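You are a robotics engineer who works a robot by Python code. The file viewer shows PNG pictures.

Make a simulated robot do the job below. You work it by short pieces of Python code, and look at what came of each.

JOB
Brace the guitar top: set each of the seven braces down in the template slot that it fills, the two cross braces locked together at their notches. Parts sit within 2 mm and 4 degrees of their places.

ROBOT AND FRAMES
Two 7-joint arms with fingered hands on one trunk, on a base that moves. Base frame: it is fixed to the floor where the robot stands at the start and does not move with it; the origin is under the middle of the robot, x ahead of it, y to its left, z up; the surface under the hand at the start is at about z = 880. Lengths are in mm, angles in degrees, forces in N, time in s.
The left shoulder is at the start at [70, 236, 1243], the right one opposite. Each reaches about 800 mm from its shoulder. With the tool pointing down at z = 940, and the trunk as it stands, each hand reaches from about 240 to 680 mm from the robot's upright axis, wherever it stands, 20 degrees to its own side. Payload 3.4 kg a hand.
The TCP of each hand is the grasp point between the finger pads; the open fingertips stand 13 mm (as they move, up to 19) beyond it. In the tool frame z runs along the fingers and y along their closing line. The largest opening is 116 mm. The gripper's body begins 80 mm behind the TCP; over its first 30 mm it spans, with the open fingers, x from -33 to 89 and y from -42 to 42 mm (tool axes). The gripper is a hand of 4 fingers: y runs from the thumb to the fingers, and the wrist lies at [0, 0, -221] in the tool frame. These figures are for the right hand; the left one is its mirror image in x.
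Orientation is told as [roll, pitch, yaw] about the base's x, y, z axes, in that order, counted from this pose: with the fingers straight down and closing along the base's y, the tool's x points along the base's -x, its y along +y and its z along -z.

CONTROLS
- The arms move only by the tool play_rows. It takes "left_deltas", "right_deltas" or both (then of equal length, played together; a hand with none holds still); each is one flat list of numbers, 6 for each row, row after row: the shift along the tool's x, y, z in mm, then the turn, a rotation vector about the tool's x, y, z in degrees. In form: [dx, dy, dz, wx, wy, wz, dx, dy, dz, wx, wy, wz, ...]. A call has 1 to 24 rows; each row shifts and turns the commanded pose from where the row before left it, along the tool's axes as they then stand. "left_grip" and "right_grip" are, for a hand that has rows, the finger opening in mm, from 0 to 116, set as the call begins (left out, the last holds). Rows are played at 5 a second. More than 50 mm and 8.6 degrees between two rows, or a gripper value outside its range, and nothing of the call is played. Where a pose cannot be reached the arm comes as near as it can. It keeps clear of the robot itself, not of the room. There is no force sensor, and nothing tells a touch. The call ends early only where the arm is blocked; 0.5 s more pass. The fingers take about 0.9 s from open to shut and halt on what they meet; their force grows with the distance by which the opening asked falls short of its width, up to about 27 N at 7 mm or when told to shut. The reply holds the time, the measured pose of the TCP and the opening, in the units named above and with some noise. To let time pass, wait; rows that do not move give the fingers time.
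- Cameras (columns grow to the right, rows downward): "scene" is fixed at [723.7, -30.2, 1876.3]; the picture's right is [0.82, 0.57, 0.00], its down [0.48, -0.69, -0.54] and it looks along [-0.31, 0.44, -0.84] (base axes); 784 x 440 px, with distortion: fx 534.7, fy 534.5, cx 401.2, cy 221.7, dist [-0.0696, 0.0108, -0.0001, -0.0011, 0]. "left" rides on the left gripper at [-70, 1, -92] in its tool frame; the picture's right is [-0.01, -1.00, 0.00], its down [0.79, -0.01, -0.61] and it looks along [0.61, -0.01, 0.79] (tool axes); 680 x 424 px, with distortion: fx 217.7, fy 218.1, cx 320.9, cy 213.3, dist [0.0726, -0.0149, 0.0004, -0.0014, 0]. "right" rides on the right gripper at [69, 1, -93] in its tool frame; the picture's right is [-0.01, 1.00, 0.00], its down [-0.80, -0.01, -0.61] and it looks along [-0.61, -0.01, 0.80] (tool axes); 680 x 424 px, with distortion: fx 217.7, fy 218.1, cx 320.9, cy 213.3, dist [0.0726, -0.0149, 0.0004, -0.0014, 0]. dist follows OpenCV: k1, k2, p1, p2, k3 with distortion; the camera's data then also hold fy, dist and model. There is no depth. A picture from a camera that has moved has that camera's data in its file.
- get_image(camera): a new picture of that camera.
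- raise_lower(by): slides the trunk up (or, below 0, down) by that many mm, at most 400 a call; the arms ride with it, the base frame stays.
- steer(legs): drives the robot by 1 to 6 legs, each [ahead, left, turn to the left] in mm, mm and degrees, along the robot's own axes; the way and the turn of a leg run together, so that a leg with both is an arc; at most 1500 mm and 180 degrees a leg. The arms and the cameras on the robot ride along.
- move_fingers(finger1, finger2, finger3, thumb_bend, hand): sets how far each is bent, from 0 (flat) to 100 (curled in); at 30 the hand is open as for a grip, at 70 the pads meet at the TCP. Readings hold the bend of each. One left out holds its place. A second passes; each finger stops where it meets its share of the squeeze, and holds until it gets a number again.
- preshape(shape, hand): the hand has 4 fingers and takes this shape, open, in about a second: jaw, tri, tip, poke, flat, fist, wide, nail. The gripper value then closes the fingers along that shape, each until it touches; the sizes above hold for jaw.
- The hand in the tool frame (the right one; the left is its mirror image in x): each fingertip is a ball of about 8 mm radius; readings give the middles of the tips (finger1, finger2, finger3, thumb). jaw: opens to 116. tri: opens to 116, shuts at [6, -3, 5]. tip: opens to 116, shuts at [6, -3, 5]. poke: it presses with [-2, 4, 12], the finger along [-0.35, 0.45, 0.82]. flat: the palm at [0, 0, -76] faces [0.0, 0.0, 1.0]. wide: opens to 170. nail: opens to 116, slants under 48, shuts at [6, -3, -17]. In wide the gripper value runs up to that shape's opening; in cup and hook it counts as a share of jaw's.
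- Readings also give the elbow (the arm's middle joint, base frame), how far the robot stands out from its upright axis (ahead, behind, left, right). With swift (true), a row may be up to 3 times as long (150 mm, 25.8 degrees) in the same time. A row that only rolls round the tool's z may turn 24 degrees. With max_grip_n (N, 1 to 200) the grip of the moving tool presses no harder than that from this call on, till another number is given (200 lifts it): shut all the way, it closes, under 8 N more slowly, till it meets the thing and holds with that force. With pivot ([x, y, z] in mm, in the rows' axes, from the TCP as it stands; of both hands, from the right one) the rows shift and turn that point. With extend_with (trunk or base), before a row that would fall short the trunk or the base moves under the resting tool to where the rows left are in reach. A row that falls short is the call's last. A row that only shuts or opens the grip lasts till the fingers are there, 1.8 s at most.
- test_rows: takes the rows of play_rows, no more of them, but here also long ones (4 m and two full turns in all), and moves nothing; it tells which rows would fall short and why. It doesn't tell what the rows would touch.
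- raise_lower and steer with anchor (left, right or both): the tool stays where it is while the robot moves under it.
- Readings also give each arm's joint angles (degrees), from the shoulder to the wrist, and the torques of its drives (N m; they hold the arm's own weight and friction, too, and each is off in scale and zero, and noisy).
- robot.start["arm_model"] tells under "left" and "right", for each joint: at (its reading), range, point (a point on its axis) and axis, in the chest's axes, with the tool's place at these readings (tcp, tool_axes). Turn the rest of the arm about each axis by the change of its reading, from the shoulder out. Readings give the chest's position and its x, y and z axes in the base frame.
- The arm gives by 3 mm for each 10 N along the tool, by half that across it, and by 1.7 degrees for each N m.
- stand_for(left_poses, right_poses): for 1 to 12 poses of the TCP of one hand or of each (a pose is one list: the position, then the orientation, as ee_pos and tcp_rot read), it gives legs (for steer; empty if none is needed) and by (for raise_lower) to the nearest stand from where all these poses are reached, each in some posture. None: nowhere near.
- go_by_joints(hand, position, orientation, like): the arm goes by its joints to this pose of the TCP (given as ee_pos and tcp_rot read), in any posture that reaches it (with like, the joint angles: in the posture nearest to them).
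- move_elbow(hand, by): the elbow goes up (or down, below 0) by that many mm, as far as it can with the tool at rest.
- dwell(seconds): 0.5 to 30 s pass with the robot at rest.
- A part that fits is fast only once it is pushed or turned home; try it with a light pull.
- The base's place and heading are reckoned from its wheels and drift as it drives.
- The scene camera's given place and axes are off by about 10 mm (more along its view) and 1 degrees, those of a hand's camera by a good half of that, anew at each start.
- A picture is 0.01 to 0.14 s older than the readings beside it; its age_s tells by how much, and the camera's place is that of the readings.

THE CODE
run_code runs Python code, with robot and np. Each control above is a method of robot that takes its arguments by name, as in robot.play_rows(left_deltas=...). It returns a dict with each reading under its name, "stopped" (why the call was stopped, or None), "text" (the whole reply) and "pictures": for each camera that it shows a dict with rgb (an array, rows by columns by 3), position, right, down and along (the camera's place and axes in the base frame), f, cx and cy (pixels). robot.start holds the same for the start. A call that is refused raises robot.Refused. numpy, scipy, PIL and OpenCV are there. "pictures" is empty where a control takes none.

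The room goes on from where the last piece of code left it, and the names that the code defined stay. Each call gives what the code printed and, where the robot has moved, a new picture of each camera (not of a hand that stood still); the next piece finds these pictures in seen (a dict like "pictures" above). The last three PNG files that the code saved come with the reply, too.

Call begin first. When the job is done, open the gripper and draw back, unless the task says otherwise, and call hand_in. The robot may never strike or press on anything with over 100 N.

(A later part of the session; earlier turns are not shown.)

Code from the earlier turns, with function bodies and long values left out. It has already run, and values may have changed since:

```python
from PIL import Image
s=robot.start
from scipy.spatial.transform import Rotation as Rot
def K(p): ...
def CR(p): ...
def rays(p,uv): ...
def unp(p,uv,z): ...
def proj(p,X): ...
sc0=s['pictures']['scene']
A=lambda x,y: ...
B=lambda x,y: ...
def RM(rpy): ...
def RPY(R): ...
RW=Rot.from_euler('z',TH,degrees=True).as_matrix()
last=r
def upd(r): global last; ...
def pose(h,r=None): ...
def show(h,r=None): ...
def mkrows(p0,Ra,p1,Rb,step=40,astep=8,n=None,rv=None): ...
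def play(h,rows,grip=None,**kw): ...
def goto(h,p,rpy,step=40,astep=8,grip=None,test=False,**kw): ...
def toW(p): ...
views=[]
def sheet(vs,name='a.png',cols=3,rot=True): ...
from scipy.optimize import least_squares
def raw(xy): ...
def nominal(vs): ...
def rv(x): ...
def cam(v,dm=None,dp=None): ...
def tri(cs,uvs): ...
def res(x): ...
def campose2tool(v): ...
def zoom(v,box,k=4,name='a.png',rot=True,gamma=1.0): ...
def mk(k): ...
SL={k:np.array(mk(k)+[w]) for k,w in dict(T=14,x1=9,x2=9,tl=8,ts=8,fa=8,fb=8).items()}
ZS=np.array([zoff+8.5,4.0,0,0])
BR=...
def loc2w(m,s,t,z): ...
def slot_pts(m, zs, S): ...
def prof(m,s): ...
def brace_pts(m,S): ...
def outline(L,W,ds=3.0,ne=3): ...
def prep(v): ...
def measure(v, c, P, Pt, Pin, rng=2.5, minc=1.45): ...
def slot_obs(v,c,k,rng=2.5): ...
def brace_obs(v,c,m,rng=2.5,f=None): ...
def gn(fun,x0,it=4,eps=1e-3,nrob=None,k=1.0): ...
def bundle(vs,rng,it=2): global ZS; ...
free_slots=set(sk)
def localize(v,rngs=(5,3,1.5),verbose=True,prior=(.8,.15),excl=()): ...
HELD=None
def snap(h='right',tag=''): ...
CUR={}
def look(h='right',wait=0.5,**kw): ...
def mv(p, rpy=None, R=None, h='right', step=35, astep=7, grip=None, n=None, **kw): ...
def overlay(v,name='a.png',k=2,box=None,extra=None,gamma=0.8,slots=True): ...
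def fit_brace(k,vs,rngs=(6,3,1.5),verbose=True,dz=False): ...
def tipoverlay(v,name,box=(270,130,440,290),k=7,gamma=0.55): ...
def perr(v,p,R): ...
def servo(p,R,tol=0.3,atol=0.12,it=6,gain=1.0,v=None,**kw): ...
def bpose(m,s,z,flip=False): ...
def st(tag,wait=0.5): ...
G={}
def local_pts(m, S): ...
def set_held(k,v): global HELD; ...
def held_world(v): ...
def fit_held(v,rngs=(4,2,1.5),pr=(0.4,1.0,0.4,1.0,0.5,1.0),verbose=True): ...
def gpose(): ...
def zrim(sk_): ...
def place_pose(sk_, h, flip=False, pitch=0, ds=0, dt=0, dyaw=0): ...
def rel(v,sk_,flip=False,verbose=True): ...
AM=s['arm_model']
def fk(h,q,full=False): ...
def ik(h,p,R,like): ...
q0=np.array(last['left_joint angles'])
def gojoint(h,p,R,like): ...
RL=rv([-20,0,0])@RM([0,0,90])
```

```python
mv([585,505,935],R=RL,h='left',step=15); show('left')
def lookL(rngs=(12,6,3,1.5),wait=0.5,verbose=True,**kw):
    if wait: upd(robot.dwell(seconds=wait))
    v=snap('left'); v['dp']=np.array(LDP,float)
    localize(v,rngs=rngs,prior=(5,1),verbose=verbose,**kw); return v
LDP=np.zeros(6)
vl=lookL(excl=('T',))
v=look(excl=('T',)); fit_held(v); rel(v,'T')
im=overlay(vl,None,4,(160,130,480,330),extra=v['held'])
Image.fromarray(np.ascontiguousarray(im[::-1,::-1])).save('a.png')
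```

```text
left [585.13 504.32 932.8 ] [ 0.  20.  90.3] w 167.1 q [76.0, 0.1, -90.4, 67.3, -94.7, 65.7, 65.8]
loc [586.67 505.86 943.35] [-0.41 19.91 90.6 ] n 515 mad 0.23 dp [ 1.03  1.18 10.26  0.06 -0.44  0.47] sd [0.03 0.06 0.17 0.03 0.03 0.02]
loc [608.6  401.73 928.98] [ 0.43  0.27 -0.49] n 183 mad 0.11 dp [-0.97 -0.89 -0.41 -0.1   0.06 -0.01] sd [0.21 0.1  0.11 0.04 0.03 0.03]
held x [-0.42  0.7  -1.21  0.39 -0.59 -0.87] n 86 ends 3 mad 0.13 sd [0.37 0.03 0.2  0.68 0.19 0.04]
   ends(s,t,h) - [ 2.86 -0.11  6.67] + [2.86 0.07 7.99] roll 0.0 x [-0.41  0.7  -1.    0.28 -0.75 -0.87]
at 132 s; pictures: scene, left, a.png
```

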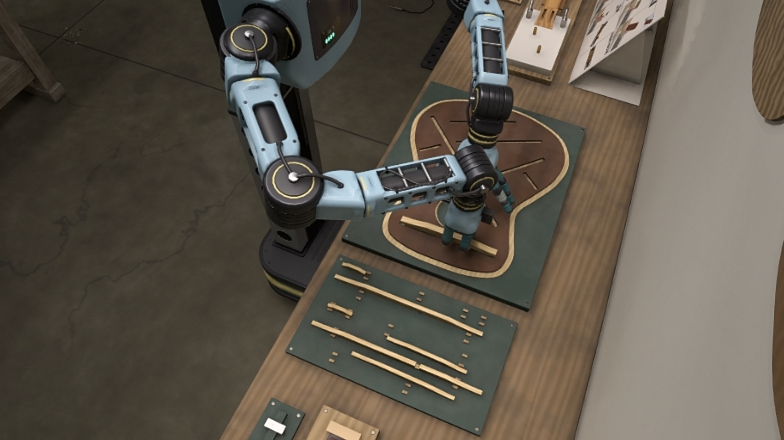

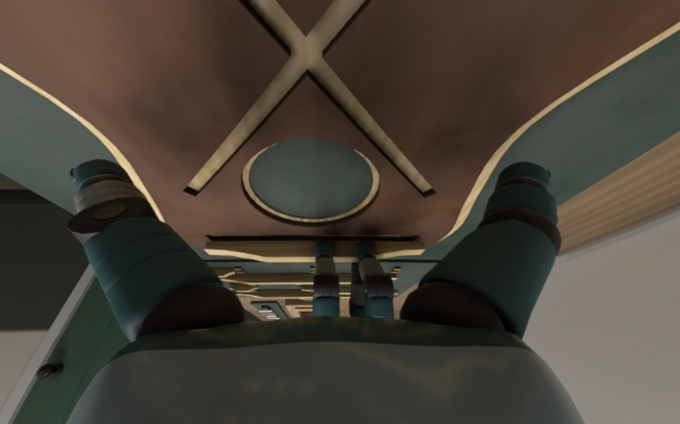

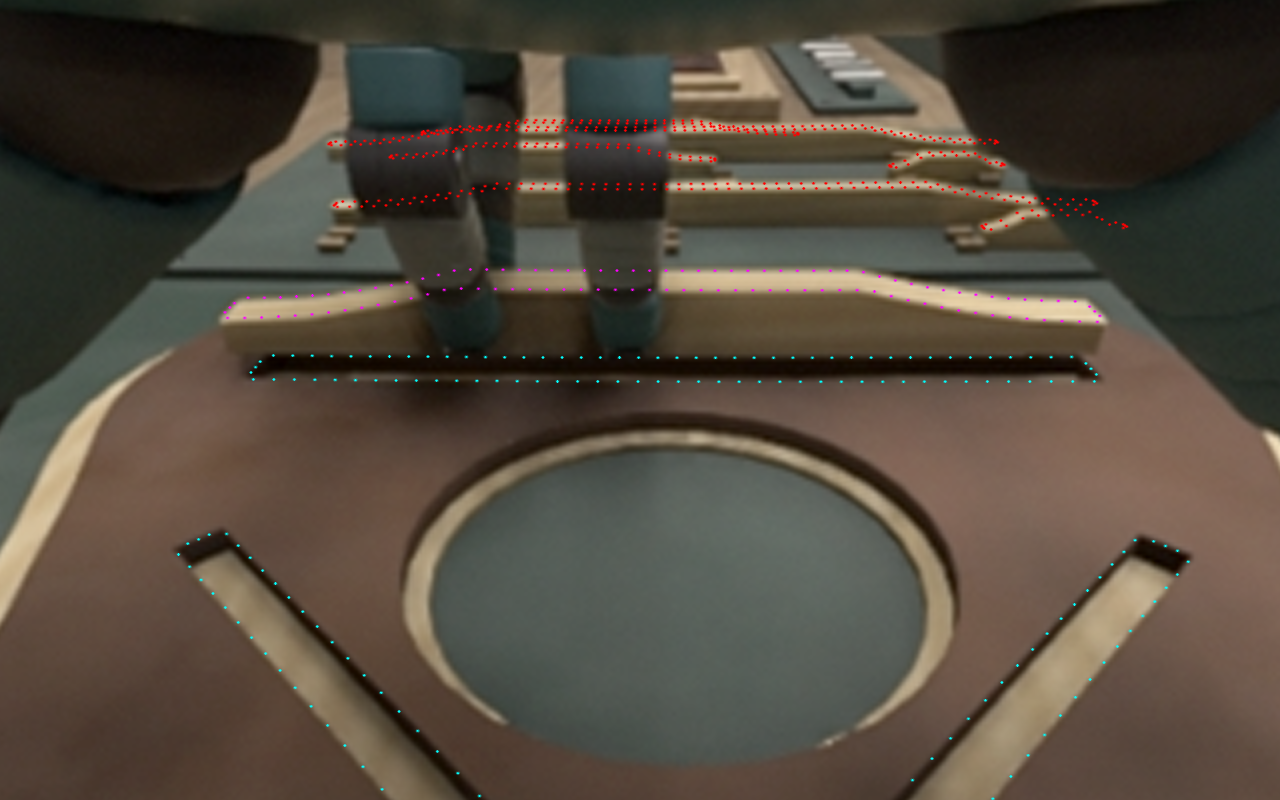

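```python
CMD=[v['p'].copy(),v['R'].copy()]; OFF=[]
_play=play
def play(h,rows,grip=None,**kw):
    if h=='right':
        p,R=CMD; p0=p.copy()
        for row in rows:
            p=p+R@np.array(row[:3],float); R=R@rv(np.array(row[3:],float))
        CMD[0],CMD[1]=p,R
    return _play(h,rows,grip,**kw)
def addoff(v,reset=False):
    if reset: OFF.clear()
    OFF.append(np.r_[v['p']-CMD[0],Rot.from_matrix(v['R']@CMD[1].T).as_rotvec(degrees=True)])
def off(): return np.mean(OFF[-5:],0) if OFF else np.zeros(6)
def cmd(p,R,step=6,astep=2,n=None,grip=None,**kw):
    o=off(); p1=np.array(p)-o[:3]; R1=rv(-o[3:])@R
    rows=mkrows(CMD[0],CMD[1],p1,R1,step,astep,n)
    if len(rows)>6:
        t=robot.test_rows(right_deltas=[float(x) for row in mkrows(CMD[0],CMD[1],p1,R1,n=min(24,len(rows))) for x in row])['text']
        if 'short' in t: raise RuntimeError(t)
    r=play('right',rows,grip,**kw); CUR['right']=(np.array(p),R)
    if 'out of reach' in r['text'] or r.get('stopped'): raise RuntimeError(r['text'])
    return r
def see(sk_,flip=False,free=False,reset=False,excl=()):
    v=look(verbose=False,excl=(sk_,)+tuple(excl),wait=0.5); fit_held(v,verbose=False)
    if free: addoff(v,reset)
    o=off(); v['defl']=np.r_[v['R'].T@(v['p']-CMD[0]-o[:3]),v['R'].T@(Rot.from_matrix(v['R']@CMD[1].T).as_rotvec(degrees=True)-o[3:])]
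    v['E']=rel(v,sk_,flip); print('      hand defl',v['defl'],'sd',v['sd'][:3],'w',v['w'])
    return v
def side(v,box=(160,130,480,330),k=4,name='a.png',**kw):
    vl=lookL(rngs=(4,2,1.5),wait=0,**kw)
    im=overlay(vl,None,k,box,extra=v.get('held')); Image.fromarray(np.ascontiguousarray(im[::-1,::-1])).save(name); return vl
LDP=vl['dp'].copy()
addoff(v,True)
for i in range(4):
    cmd(*place_pose('T',4.0,pitch=1.0,ds=-1.2)); v=see('T',free=True)
print(np.array(OFF))
vl=side(v,excl=('T',)+tuple('B'+k for k in BR))
```

```text
ends(s,t,h) - [0.13 0.73 6.51] + [0.05 0.94 0.77] roll 0.1 x [-0.25  0.69 -0.82  0.26 -0.38 -0.87]
      hand defl [-0.79  0.43  0.2  -0.03  0.1  -0.03] sd [0.2  0.1  0.11] w 10.7
   ends(s,t,h) - [-0.27  0.75  6.32] + [-0.3   1.03  2.8 ] roll -0.2 x [-0.25  0.69 -0.82  0.3  -0.38 -0.88]
      hand defl [-0.59  0.65 -0.39  0.08 -0.02 -0.05] sd [0.21 0.1  0.11] w 10.7
   ends(s,t,h) - [-1.46 -0.09  6.29] + [-1.49  0.05  2.85] roll -0.2 x [-0.24  0.68 -0.82  0.36 -0.4  -0.87]
      hand defl [ 0.22  0.04 -0.45  0.11 -0.03 -0.03] sd [0.21 0.1  0.11] w 10.7
   ends(s,t,h) - [-1.51 -0.07  6.34] + [-1.54  0.12  2.87] roll -0.2 x [-0.24  0.68 -0.83  0.32 -0.38 -0.87]
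      hand defl [ 0.28  0.08 -0.48  0.17 -0.05 -0.04] sd [0.22 0.1  0.11] w 10.7
[[ 0.    0.    0.    0.    0.    0.  ]
 [ 1.58  0.85 -0.44  0.06  0.2   0.05]
 [ 1.69  1.4   0.35 -0.09  0.07  0.1 ]
 [ 0.81  0.81  0.57 -0.16  0.04  0.1 ]
 [ 0.69  0.86  0.73 -0.26  0.02  0.12]]
loc [586.24 506.27 943.52] [-0.38 19.9  90.61] n 119 mad 0.06 dp [ 0.64  1.38 10.28  0.07 -0.41  0.46] sd [0.06 0.08 0.22 0.14 0.1  0.04]
at 136 s; pictures: scene, right, a.png
```

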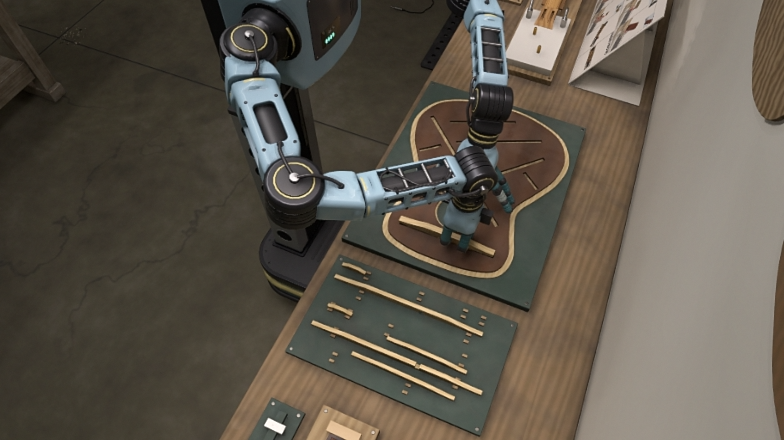

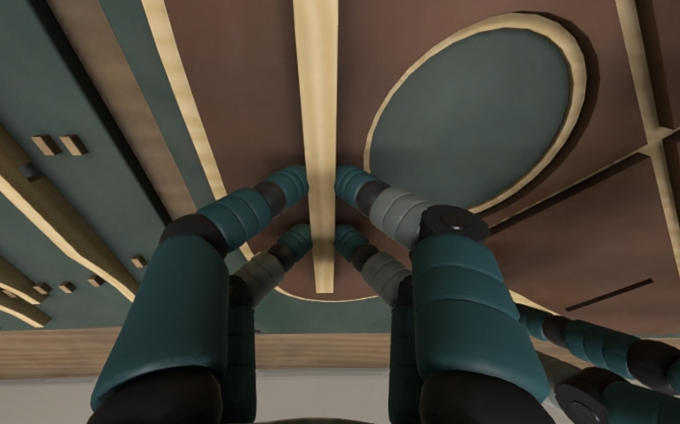

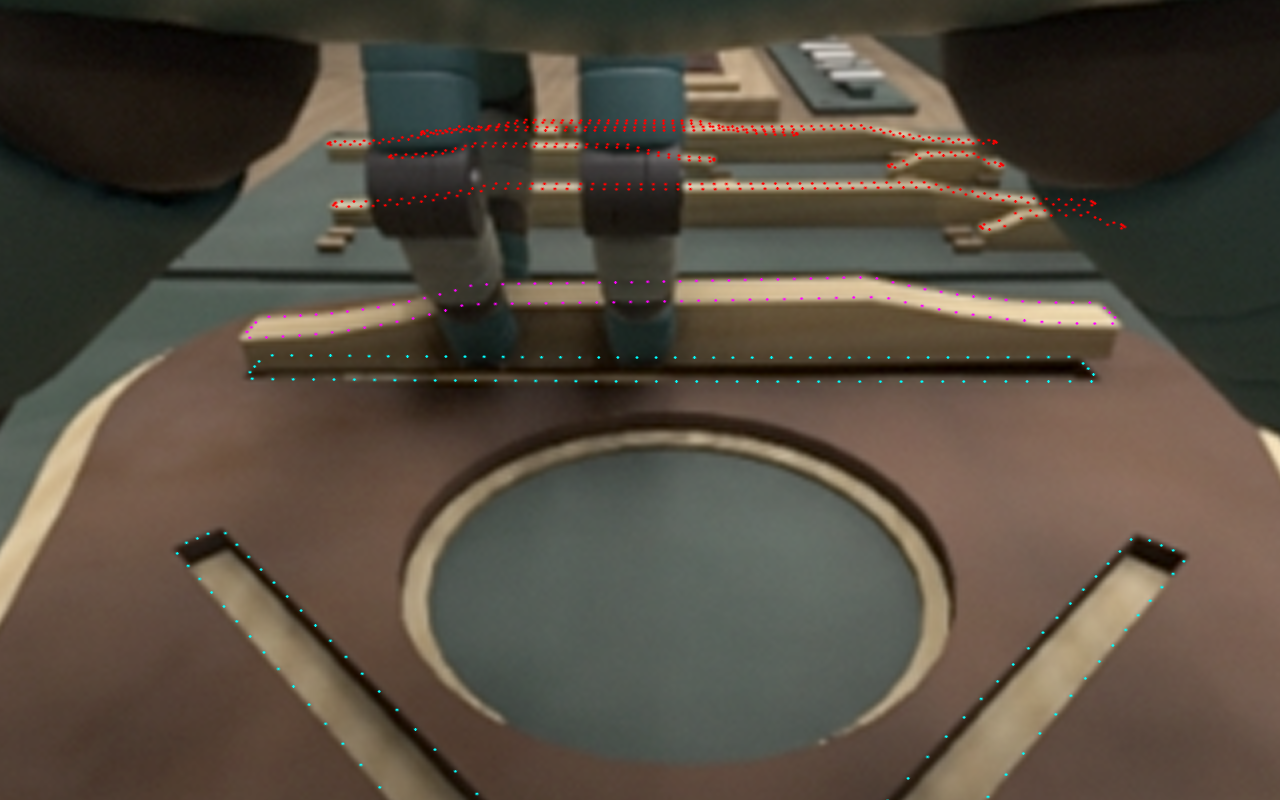

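```python
def fit_side(vl,v,sk_,flip=False,rngs=(3,1.5)):
    # refit the held brace (s, h, pitch) in the left picture, keeping t from the right picture
    m=BR[G['k']];c=cam(vl);t,R=G['t'],G['R'];pb=v['p']+v['R']@t;Rb=v['R']@R
    def f(x,S): return (local_pts(m,S)@rv([0,x[2],0]).T+[x[0],0,x[1]])@Rb.T+pb
    x=np.zeros(3)
    for rng in rngs:
        S,M,N=brace_obs(vl,c,m,rng,lambda S:f(x,S))
        fun=lambda x:np.r_[((proj(c,f(x,S))-M)*N).sum(1)/.4,x/3]
        x,r_,C=gn(fun,x,3,nrob=len(S))
    L=m[3];ms=SL[sk_];Rs=rv([0,0,ms[2]+(180 if flip else 0)]);o=np.array([ms[0],ms[1],zrim(sk_)])
    E=((np.array([[-L/2,0,0],[L/2,0,0]])@rv([0,x[2],0]).T+[x[0],0,x[1]])@Rb.T+pb-o)@Rs;E[:,0]-=[-L/2,L/2]
    print('   SIDE ends -',E[0],'+',E[1],'dx',x,'sd',np.sqrt(np.diag(C)),'n',len(S),'ends',(np.abs(S[:,0])==1).sum());return E
LEX=('T',)+tuple('B'+k for k in BR)
fit_side(vl,v,'T')
cmd(*place_pose('T',0.0,pitch=1.0,ds=-1.0),step=1.0); v=see('T')
vl=side(v,excl=LEX,verbose=False); fit_side(vl,v,'T')
```

```text
SIDE ends - [-1.26 -0.1   6.53] + [-1.3   0.1   2.86] dx [ 0.26 -0.18 -0.11] sd [0.24 0.04 0.05] n 118 ends 6
   ends(s,t,h) - [-1.31  0.78  2.76] + [-1.32  0.56  0.19] roll -0.1 x [-0.25  0.71 -0.75  0.24 -0.62 -0.77]
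      hand defl [ 0.43  0.65 -1.68  0.19 -0.06 -0.04] sd [0.21 0.11 0.11] w 10.7
   SIDE ends - [-1.07  0.75  3.07] + [-1.09  0.54  0.44] dx [ 0.25  0.   -0.15] sd [0.24 0.04 0.05] n 118 ends 6
at 138 s; pictures: scene, a.png
```

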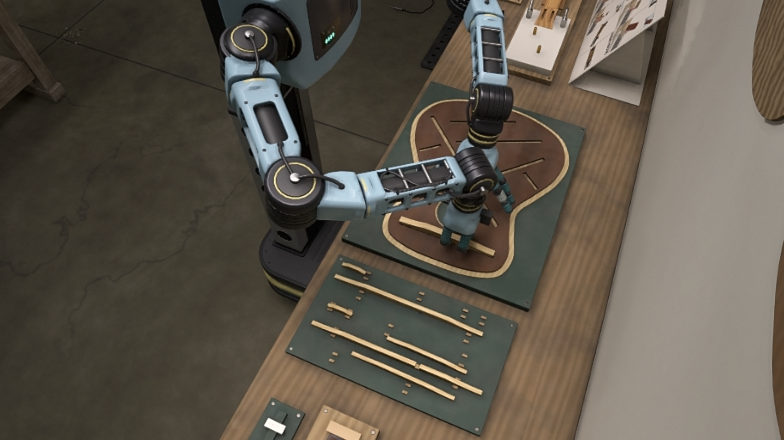

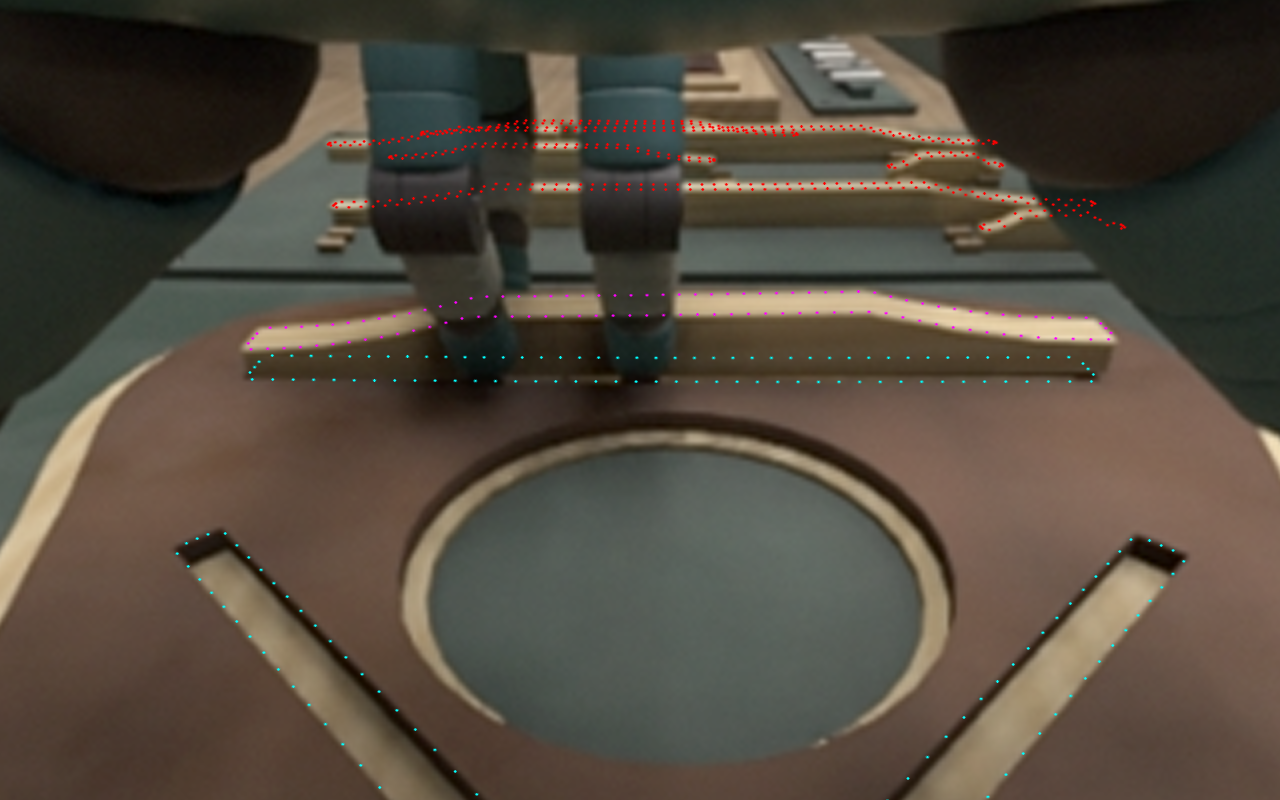

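```python
G['xb']=np.zeros(6)
pp=place_pose('T',0.0,pitch=1.0,ds=-0.8,dt=-0.5)
cmd(*pp,step=1.0); v=see('T')
vl=side(v,excl=LEX,verbose=False); fit_side(vl,v,'T')
```

```text
ends(s,t,h) - [-1.77  0.14  4.38] + [-1.82  0.24 -0.31] roll 0.2 x [-0.24  0.71 -0.95  0.42 -0.31 -0.84]
      hand defl [ 0.96  0.65 -1.88 -0.28  0.13  0.05] sd [0.2  0.1  0.11] w 10.7
   SIDE ends - [-1.55  0.15  4.08] + [-1.6   0.24 -0.17] dx [ 0.22 -0.08 -0.12] sd [0.24 0.04 0.05] n 120 ends 6
at 139 s; pictures: scene, a.png
```

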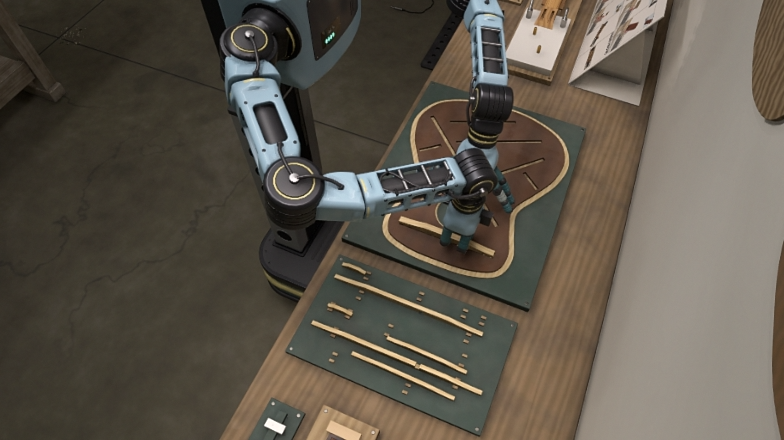

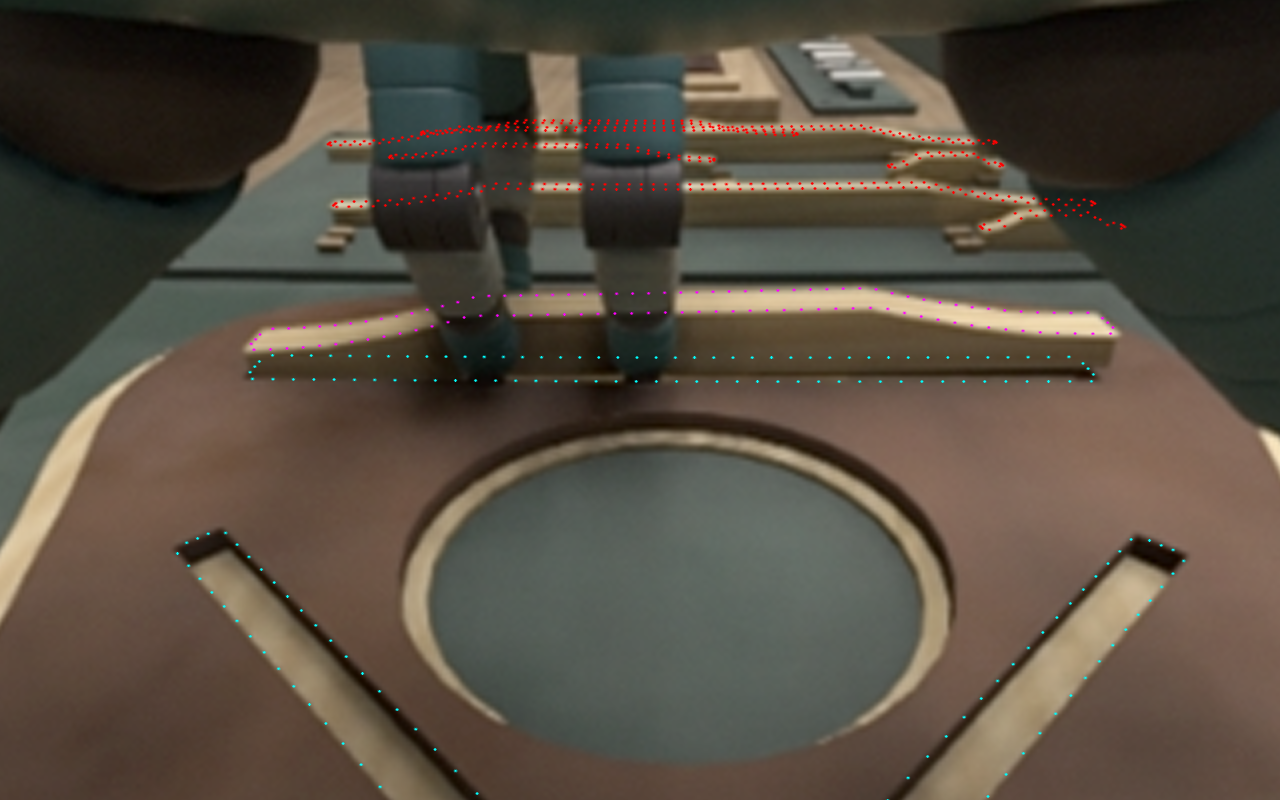

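```python
cmd(*place_pose('T',-2.0,pitch=0.8,ds=-0.3,dt=-0.6),step=0.7); v=see('T')
vl=side(v,excl=LEX,verbose=False); fit_side(vl,v,'T')
```

```text
ends(s,t,h) - [-0.83 -0.12  1.25] + [-0.84 -0.38 -1.28] roll 0.1 x [-0.24  0.75 -0.96  0.35 -0.28 -0.79]
      hand defl [ 0.61  0.27 -2.02 -0.03 -0.13  0.01] sd [0.21 0.11 0.11] w 10.7
   SIDE ends - [-0.71 -0.12  1.23] + [-0.72 -0.38 -1.25] dx [ 0.12  0.   -0.01] sd [0.24 0.04 0.05] n 117 ends 6
at 140 s; pictures: scene, a.png
```

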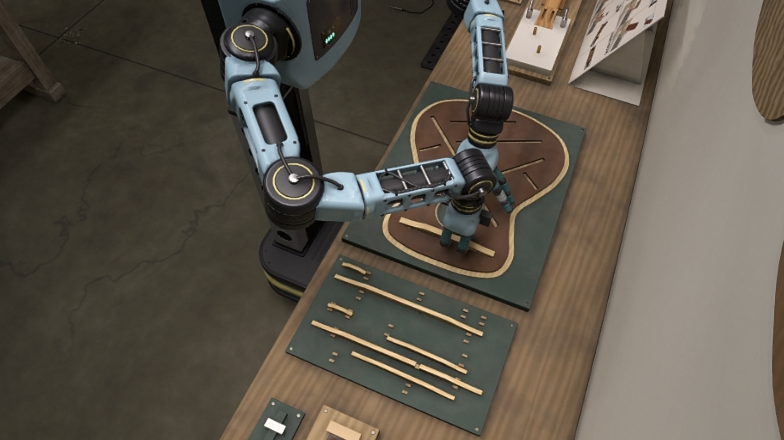

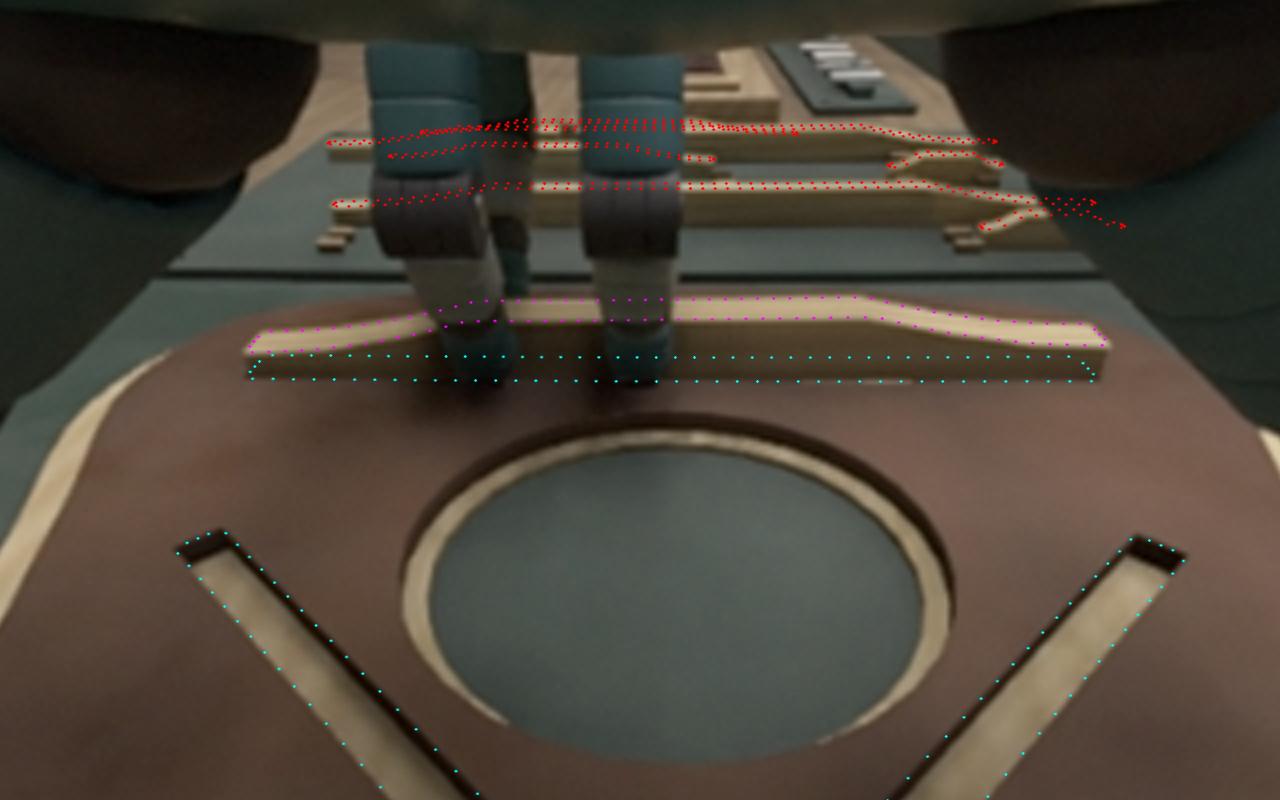

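```python
cmd(*place_pose('T',-2.3,pitch=0.8,ds=0.7,dt=-0.4),step=0.7); v=see('T')
if abs(v['E'][0,0])<0.6:
    cmd(*place_pose('T',-4.5,pitch=0.1,ds=0.7,dt=-0.4),step=0.7); v=see('T')
vl=side(v,excl=LEX,verbose=False); fit_side(vl,v,'T')
```

```text
ends(s,t,h) - [-0.   -0.16  1.07] + [-0.01 -0.41 -1.2 ] roll 0.0 x [-0.24  0.75 -0.93  0.43 -0.34 -0.79]
      hand defl [ 0.78  0.09 -2.33 -0.11 -0.12  0.07] sd [0.21 0.11 0.11] w 10.7
   ends(s,t,h) - [-0.04 -0.14  0.  ] + [-0.05 -0.36 -1.77] roll 0.4 x [-0.24  0.86 -1.03  0.34 -0.03 -0.81]
      hand defl [ 0.68 -0.04 -3.34 -0.27  0.07  0.08] sd [0.21 0.11 0.11] w 10.7
   SIDE ends - [-0.04 -0.14 -0.26] + [-0.05 -0.36 -1.58] dx [ 0.   -0.04 -0.12] sd [0.25 0.04 0.05] n 117 ends 6
at 143 s; pictures: scene, a.png
```

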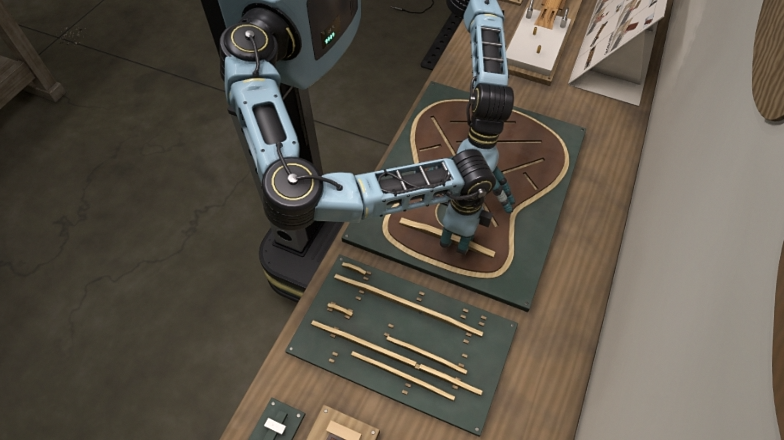

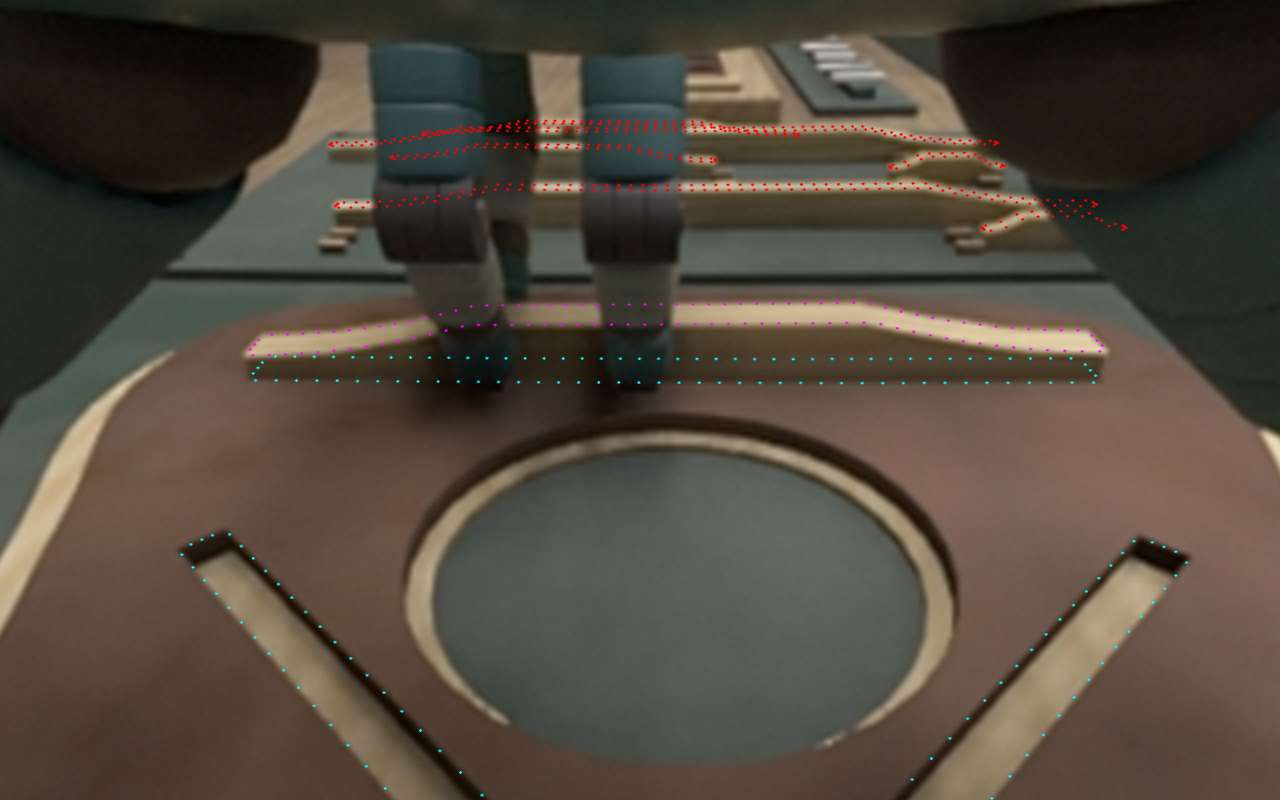

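```python
play('right',[[-0.4,0,0,0,0,0]]*2); v=see('T'); print(v['tips'])
vl=side(v,excl=LEX,verbose=False); fit_side(vl,v,'T')
Image.fromarray(np.ascontiguousarray((255*(vl['rgb'][::-1,::-1][160:200,250:480]/255.)**.6).astype(np.uint8))).resize((1840,320),Image.BICUBIC).save('b.png')
```

```text
ends(s,t,h) - [ 0.12  0.01 -0.8 ] + [ 0.12 -0.1  -1.46] roll 0.4 x [-0.22  0.84 -1.01  0.32 -0.29 -0.84]
      hand defl [ 1.36  0.2  -3.25 -0.24  0.03  0.08] sd [0.21 0.11 0.11] w 10.7
[[ 18.6  11.3   4.1]
 [-19.3  12.2   3.2]
 [-19.1 -10.5   3.2]
 [ 19.  -12.6   4. ]]
   SIDE ends - [ 0.26  0.01 -1.08] + [ 0.26 -0.1  -1.31] dx [ 0.14 -0.06 -0.12] sd [0.25 0.04 0.05] n 117 ends 6
at 144 s; pictures: scene, a.png, b.png
```

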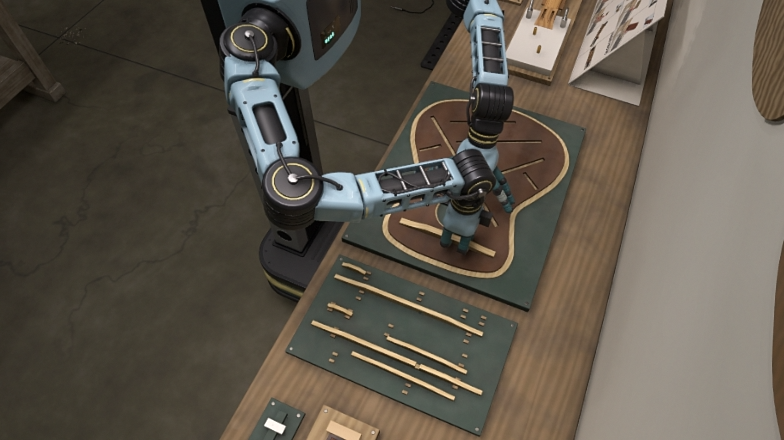

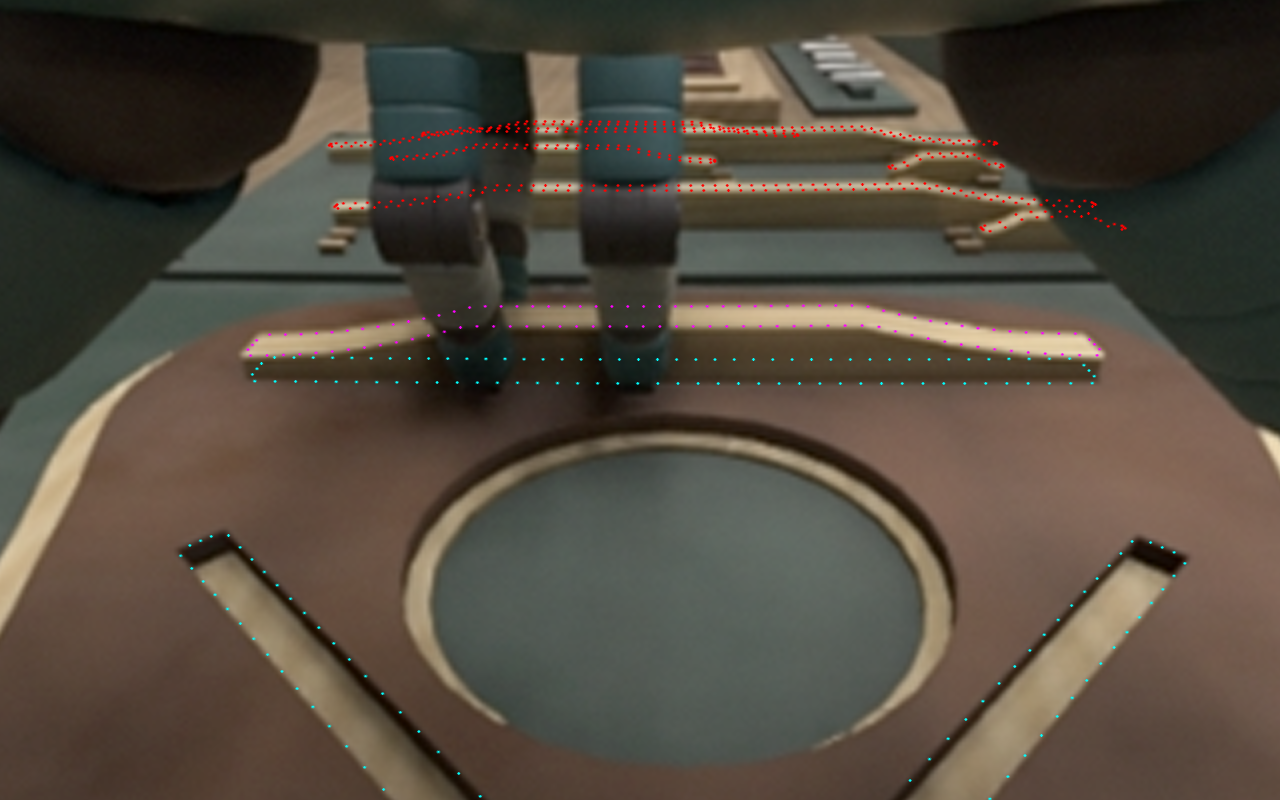

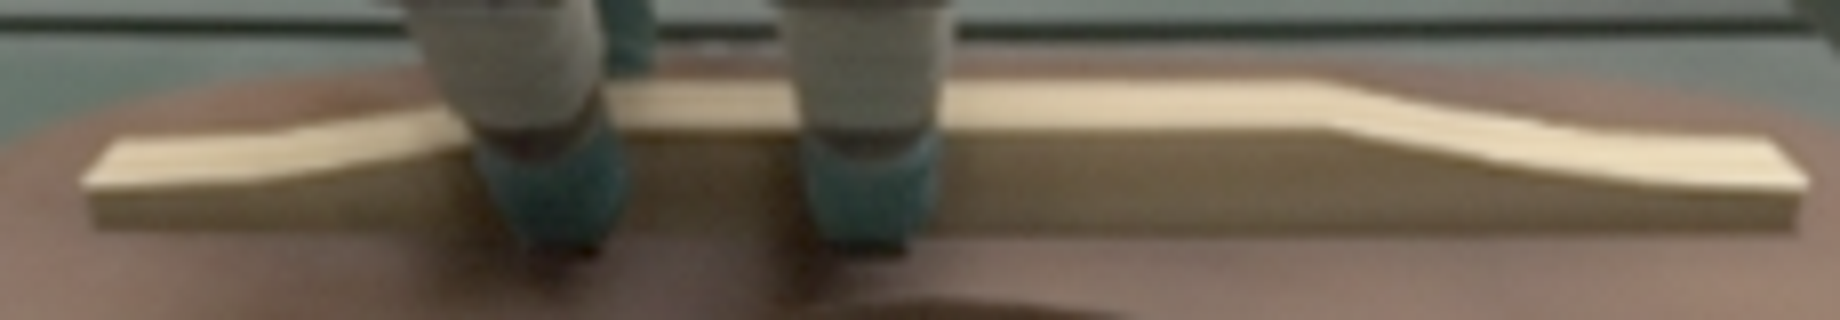

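```python
def settle(k,sk_,flip=False):
    global HELD
    m=BR[k];ms=SL[sk_];zb=zrim(sk_)-ZS[1]
    H=m[5]-(m[6]-8.0); m[:3]=[ms[0],ms[1],ms[2]+(180 if flip else 0)]; m[6]=zb+8; m[5]=zb+H
    HELD=None; free_slots.discard(sk_); G['xk']=None
play('right',[[0]*6]*5,grip=19)
play('right',[[0,0,-3,0,0,0]]*3+[[0,0,-10,0,0,0]]*2)
settle('T','T')
v=look(excl=('BT',)); vl=lookL(rngs=(4,2,1.5),wait=0,excl=LEX)
print(SL['T'],BR['T']); fit_brace('T',[v,vl],rngs=(4,2,1.5),dz=True)
Image.fromarray(np.ascontiguousarray((255*(vl['rgb'][::-1,::-1][150:210,250:480]/255.)**.6).astype(np.uint8))).resize((1840,480),Image.BICUBIC).save('b.png')
```

```text
loc [607.98 400.76 948.26] [ 0.84  0.46 -0.49] n 279 mad 0.09 dp [ 0.28 -0.74  0.    0.01  0.07 -0.06] sd [0.21 0.09 0.13 0.04 0.03 0.03]
loc [586.86 506.22 944.03] [-0.4  19.86 90.59] n 119 mad 0.07 dp [ 0.72  1.49  9.76  0.16 -0.48  0.44] sd [0.06 0.09 0.23 0.14 0.1  0.04]
[580.21 401.78   0.32 210.46  13.57] [580.21 401.78   0.32 209.39  12.63 916.72 908.58  55.62]
brace T [580.32 401.78   0.3 ] moved [ 0.12 -0.   -0.02  0.47] n 251 ends 9 mad 0.10 sd [0.16 0.02 0.03 0.04]
at 147 s; pictures: scene, right, b.png
```

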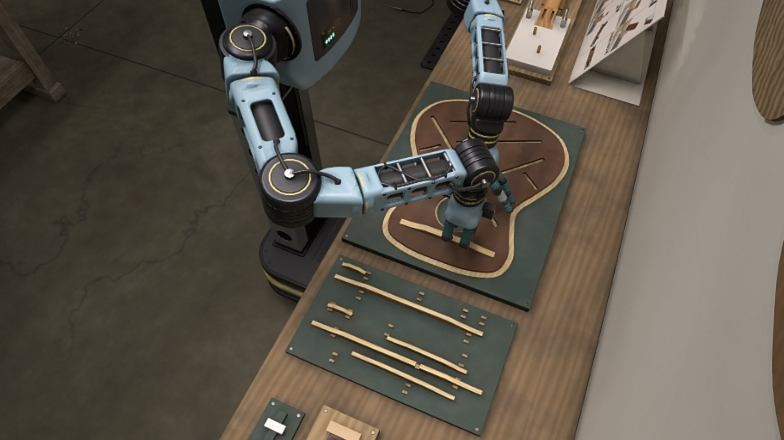

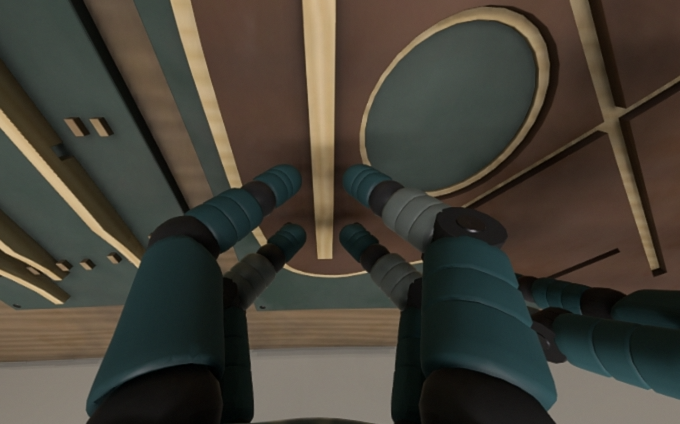

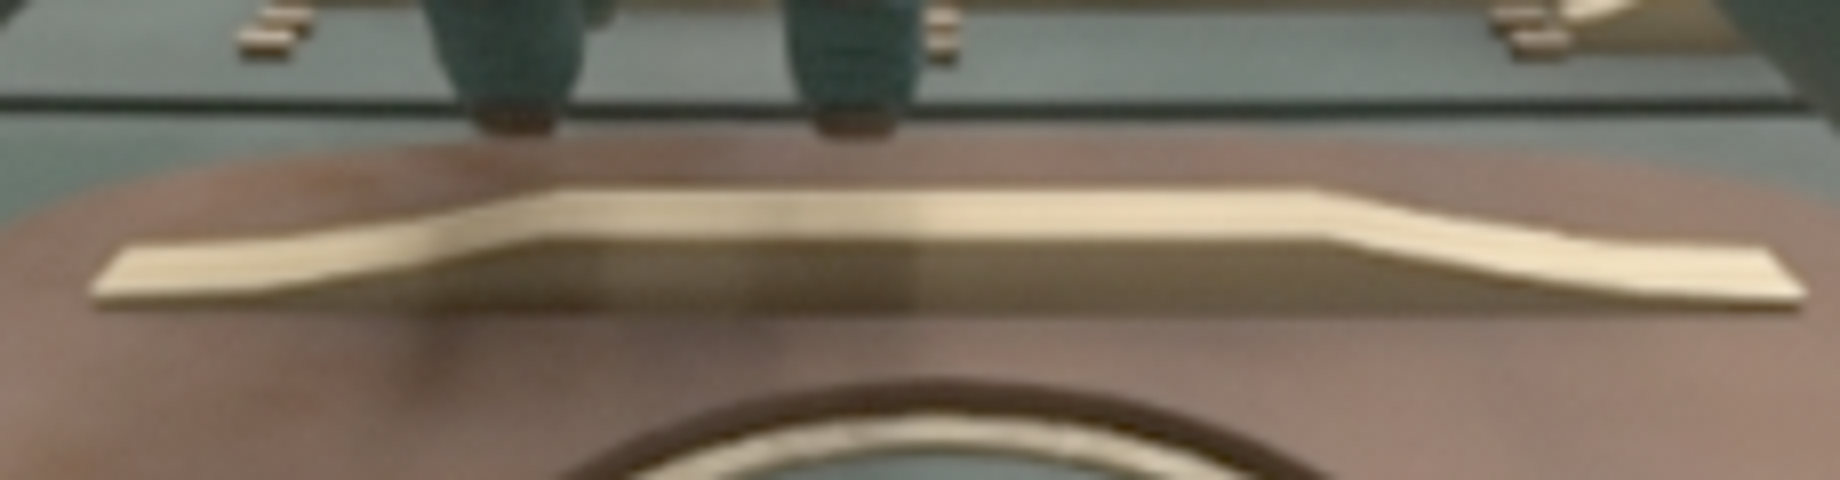

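```python
LPARK=([520,900,1060],RM([0,0,60]))
mv([585,600,1020],R=RL,h='left'); mv(LPARK[0],R=LPARK[1],h='left')
# crossing of the two slots
def dirv(m): a=np.radians(m[2]); return np.array([np.cos(a),np.sin(a)])
sx=np.linalg.solve(np.c_[dirv(SL['x1']),-dirv(SL['x2'])],SL['x2'][:2]-SL['x1'][:2]); print('crossing s on x1,x2',sx)
# notches
v10=views[10];c=cam(v10)
def onplane_v(c,uv,vv):
    d=rays(c,uv);return c['position']+d*((vv-c['position'][1])/d[:,1])[:,None]
Z=lambda x,y:(679-((x+.5)/5-.5+160),423-((y+.5)/5-.5+110))
print('xA notch',onplane_v(c,[Z(702,522),Z(744,522),Z(723,545)],BR['xA'][1]+3.9)-[BR['xA'][0],0,890.3])
print('xB notch',onplane_v(c,[Z(618,160),Z(651,160),Z(638,191)],BR['xB'][1]+4)-[BR['xB'][0],0,890.3])
def hover(k,s_,z,dt=0,flip=False,step=35):
    p,R=bpose(BR[k],s_,z,flip); p=p+rv([0,0,BR[k][2]])@[0,dt,0]
    cmd(p,R,step=step,astep=7); return p,R
cmd(v['p']+[0,0,30],v['R'],step=20)
hover('xB',-80,975); v=look(); addoff(v,True); fit_brace('xB',[v])
play('right',[[0]*6]*4,grip=12)
hover('xB',-80,928,dt=0.6,step=20); v=look(); addoff(v,True); 
for k in ('xB','t2','t1'): fit_brace(k,[v])
print(v['w'],v['tips'])
overlay(v,'a.png',2)
```

```text
crossing s on x1,x2 [ 47.62 -32.81]
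xA notch [[ 36.15 237.71   7.54]
 [ 27.84 237.71   7.48]
 [ 33.48 237.71  -0.41]]
xB notch [[ 50.6  130.74  15.87]
 [ 42.41 130.74  15.99]
 [ 48.   130.74   6.72]]
loc [500.37 124.64 979.3 ] [0.1  0.03 0.1 ] n 720 mad 0.09 dp [ 0.66 -1.04 -0.86  0.05  0.07 -0.08] sd [0.07 0.03 0.08 0.02 0.02 0.01]
brace xB [581.39 126.75   0.26] moved [-0.18  0.01  0.01] n 223 ends 3 mad 0.11 sd [0.66 0.03 0.02]
loc [501.27 129.33 926.05] [0.09 0.02 0.09] n 612 mad 0.10 dp [-0.6  -1.06 -0.33  0.07 -0.01 -0.06] sd [0.06 0.02 0.05 0.02 0.02 0.01]
brace xB [581.06 126.76   0.26] moved [-0.33  0.01  0.  ] n 197 ends 3 mad 0.09 sd [0.7  0.03 0.01]
brace t2 [608.72 100.24  -0.87] moved [-0.55 -0.02  0.01] n 102 ends 3 mad 0.09 sd [0.57 0.04 0.05]
brace t1 [635.35 154.03  -1.12] moved [ 0.25 -0.01 -0.02] n 98 ends 3 mad 0.10 sd [0.55 0.04 0.06]
11.5 [[ 18.9  12.7   5.5]
 [-19.2  13.9   6.5]
 [-18.9 -13.4   5.6]
 [ 19.7 -13.1   4.4]]
at 160 s; pictures: scene, right, left, a.png
```

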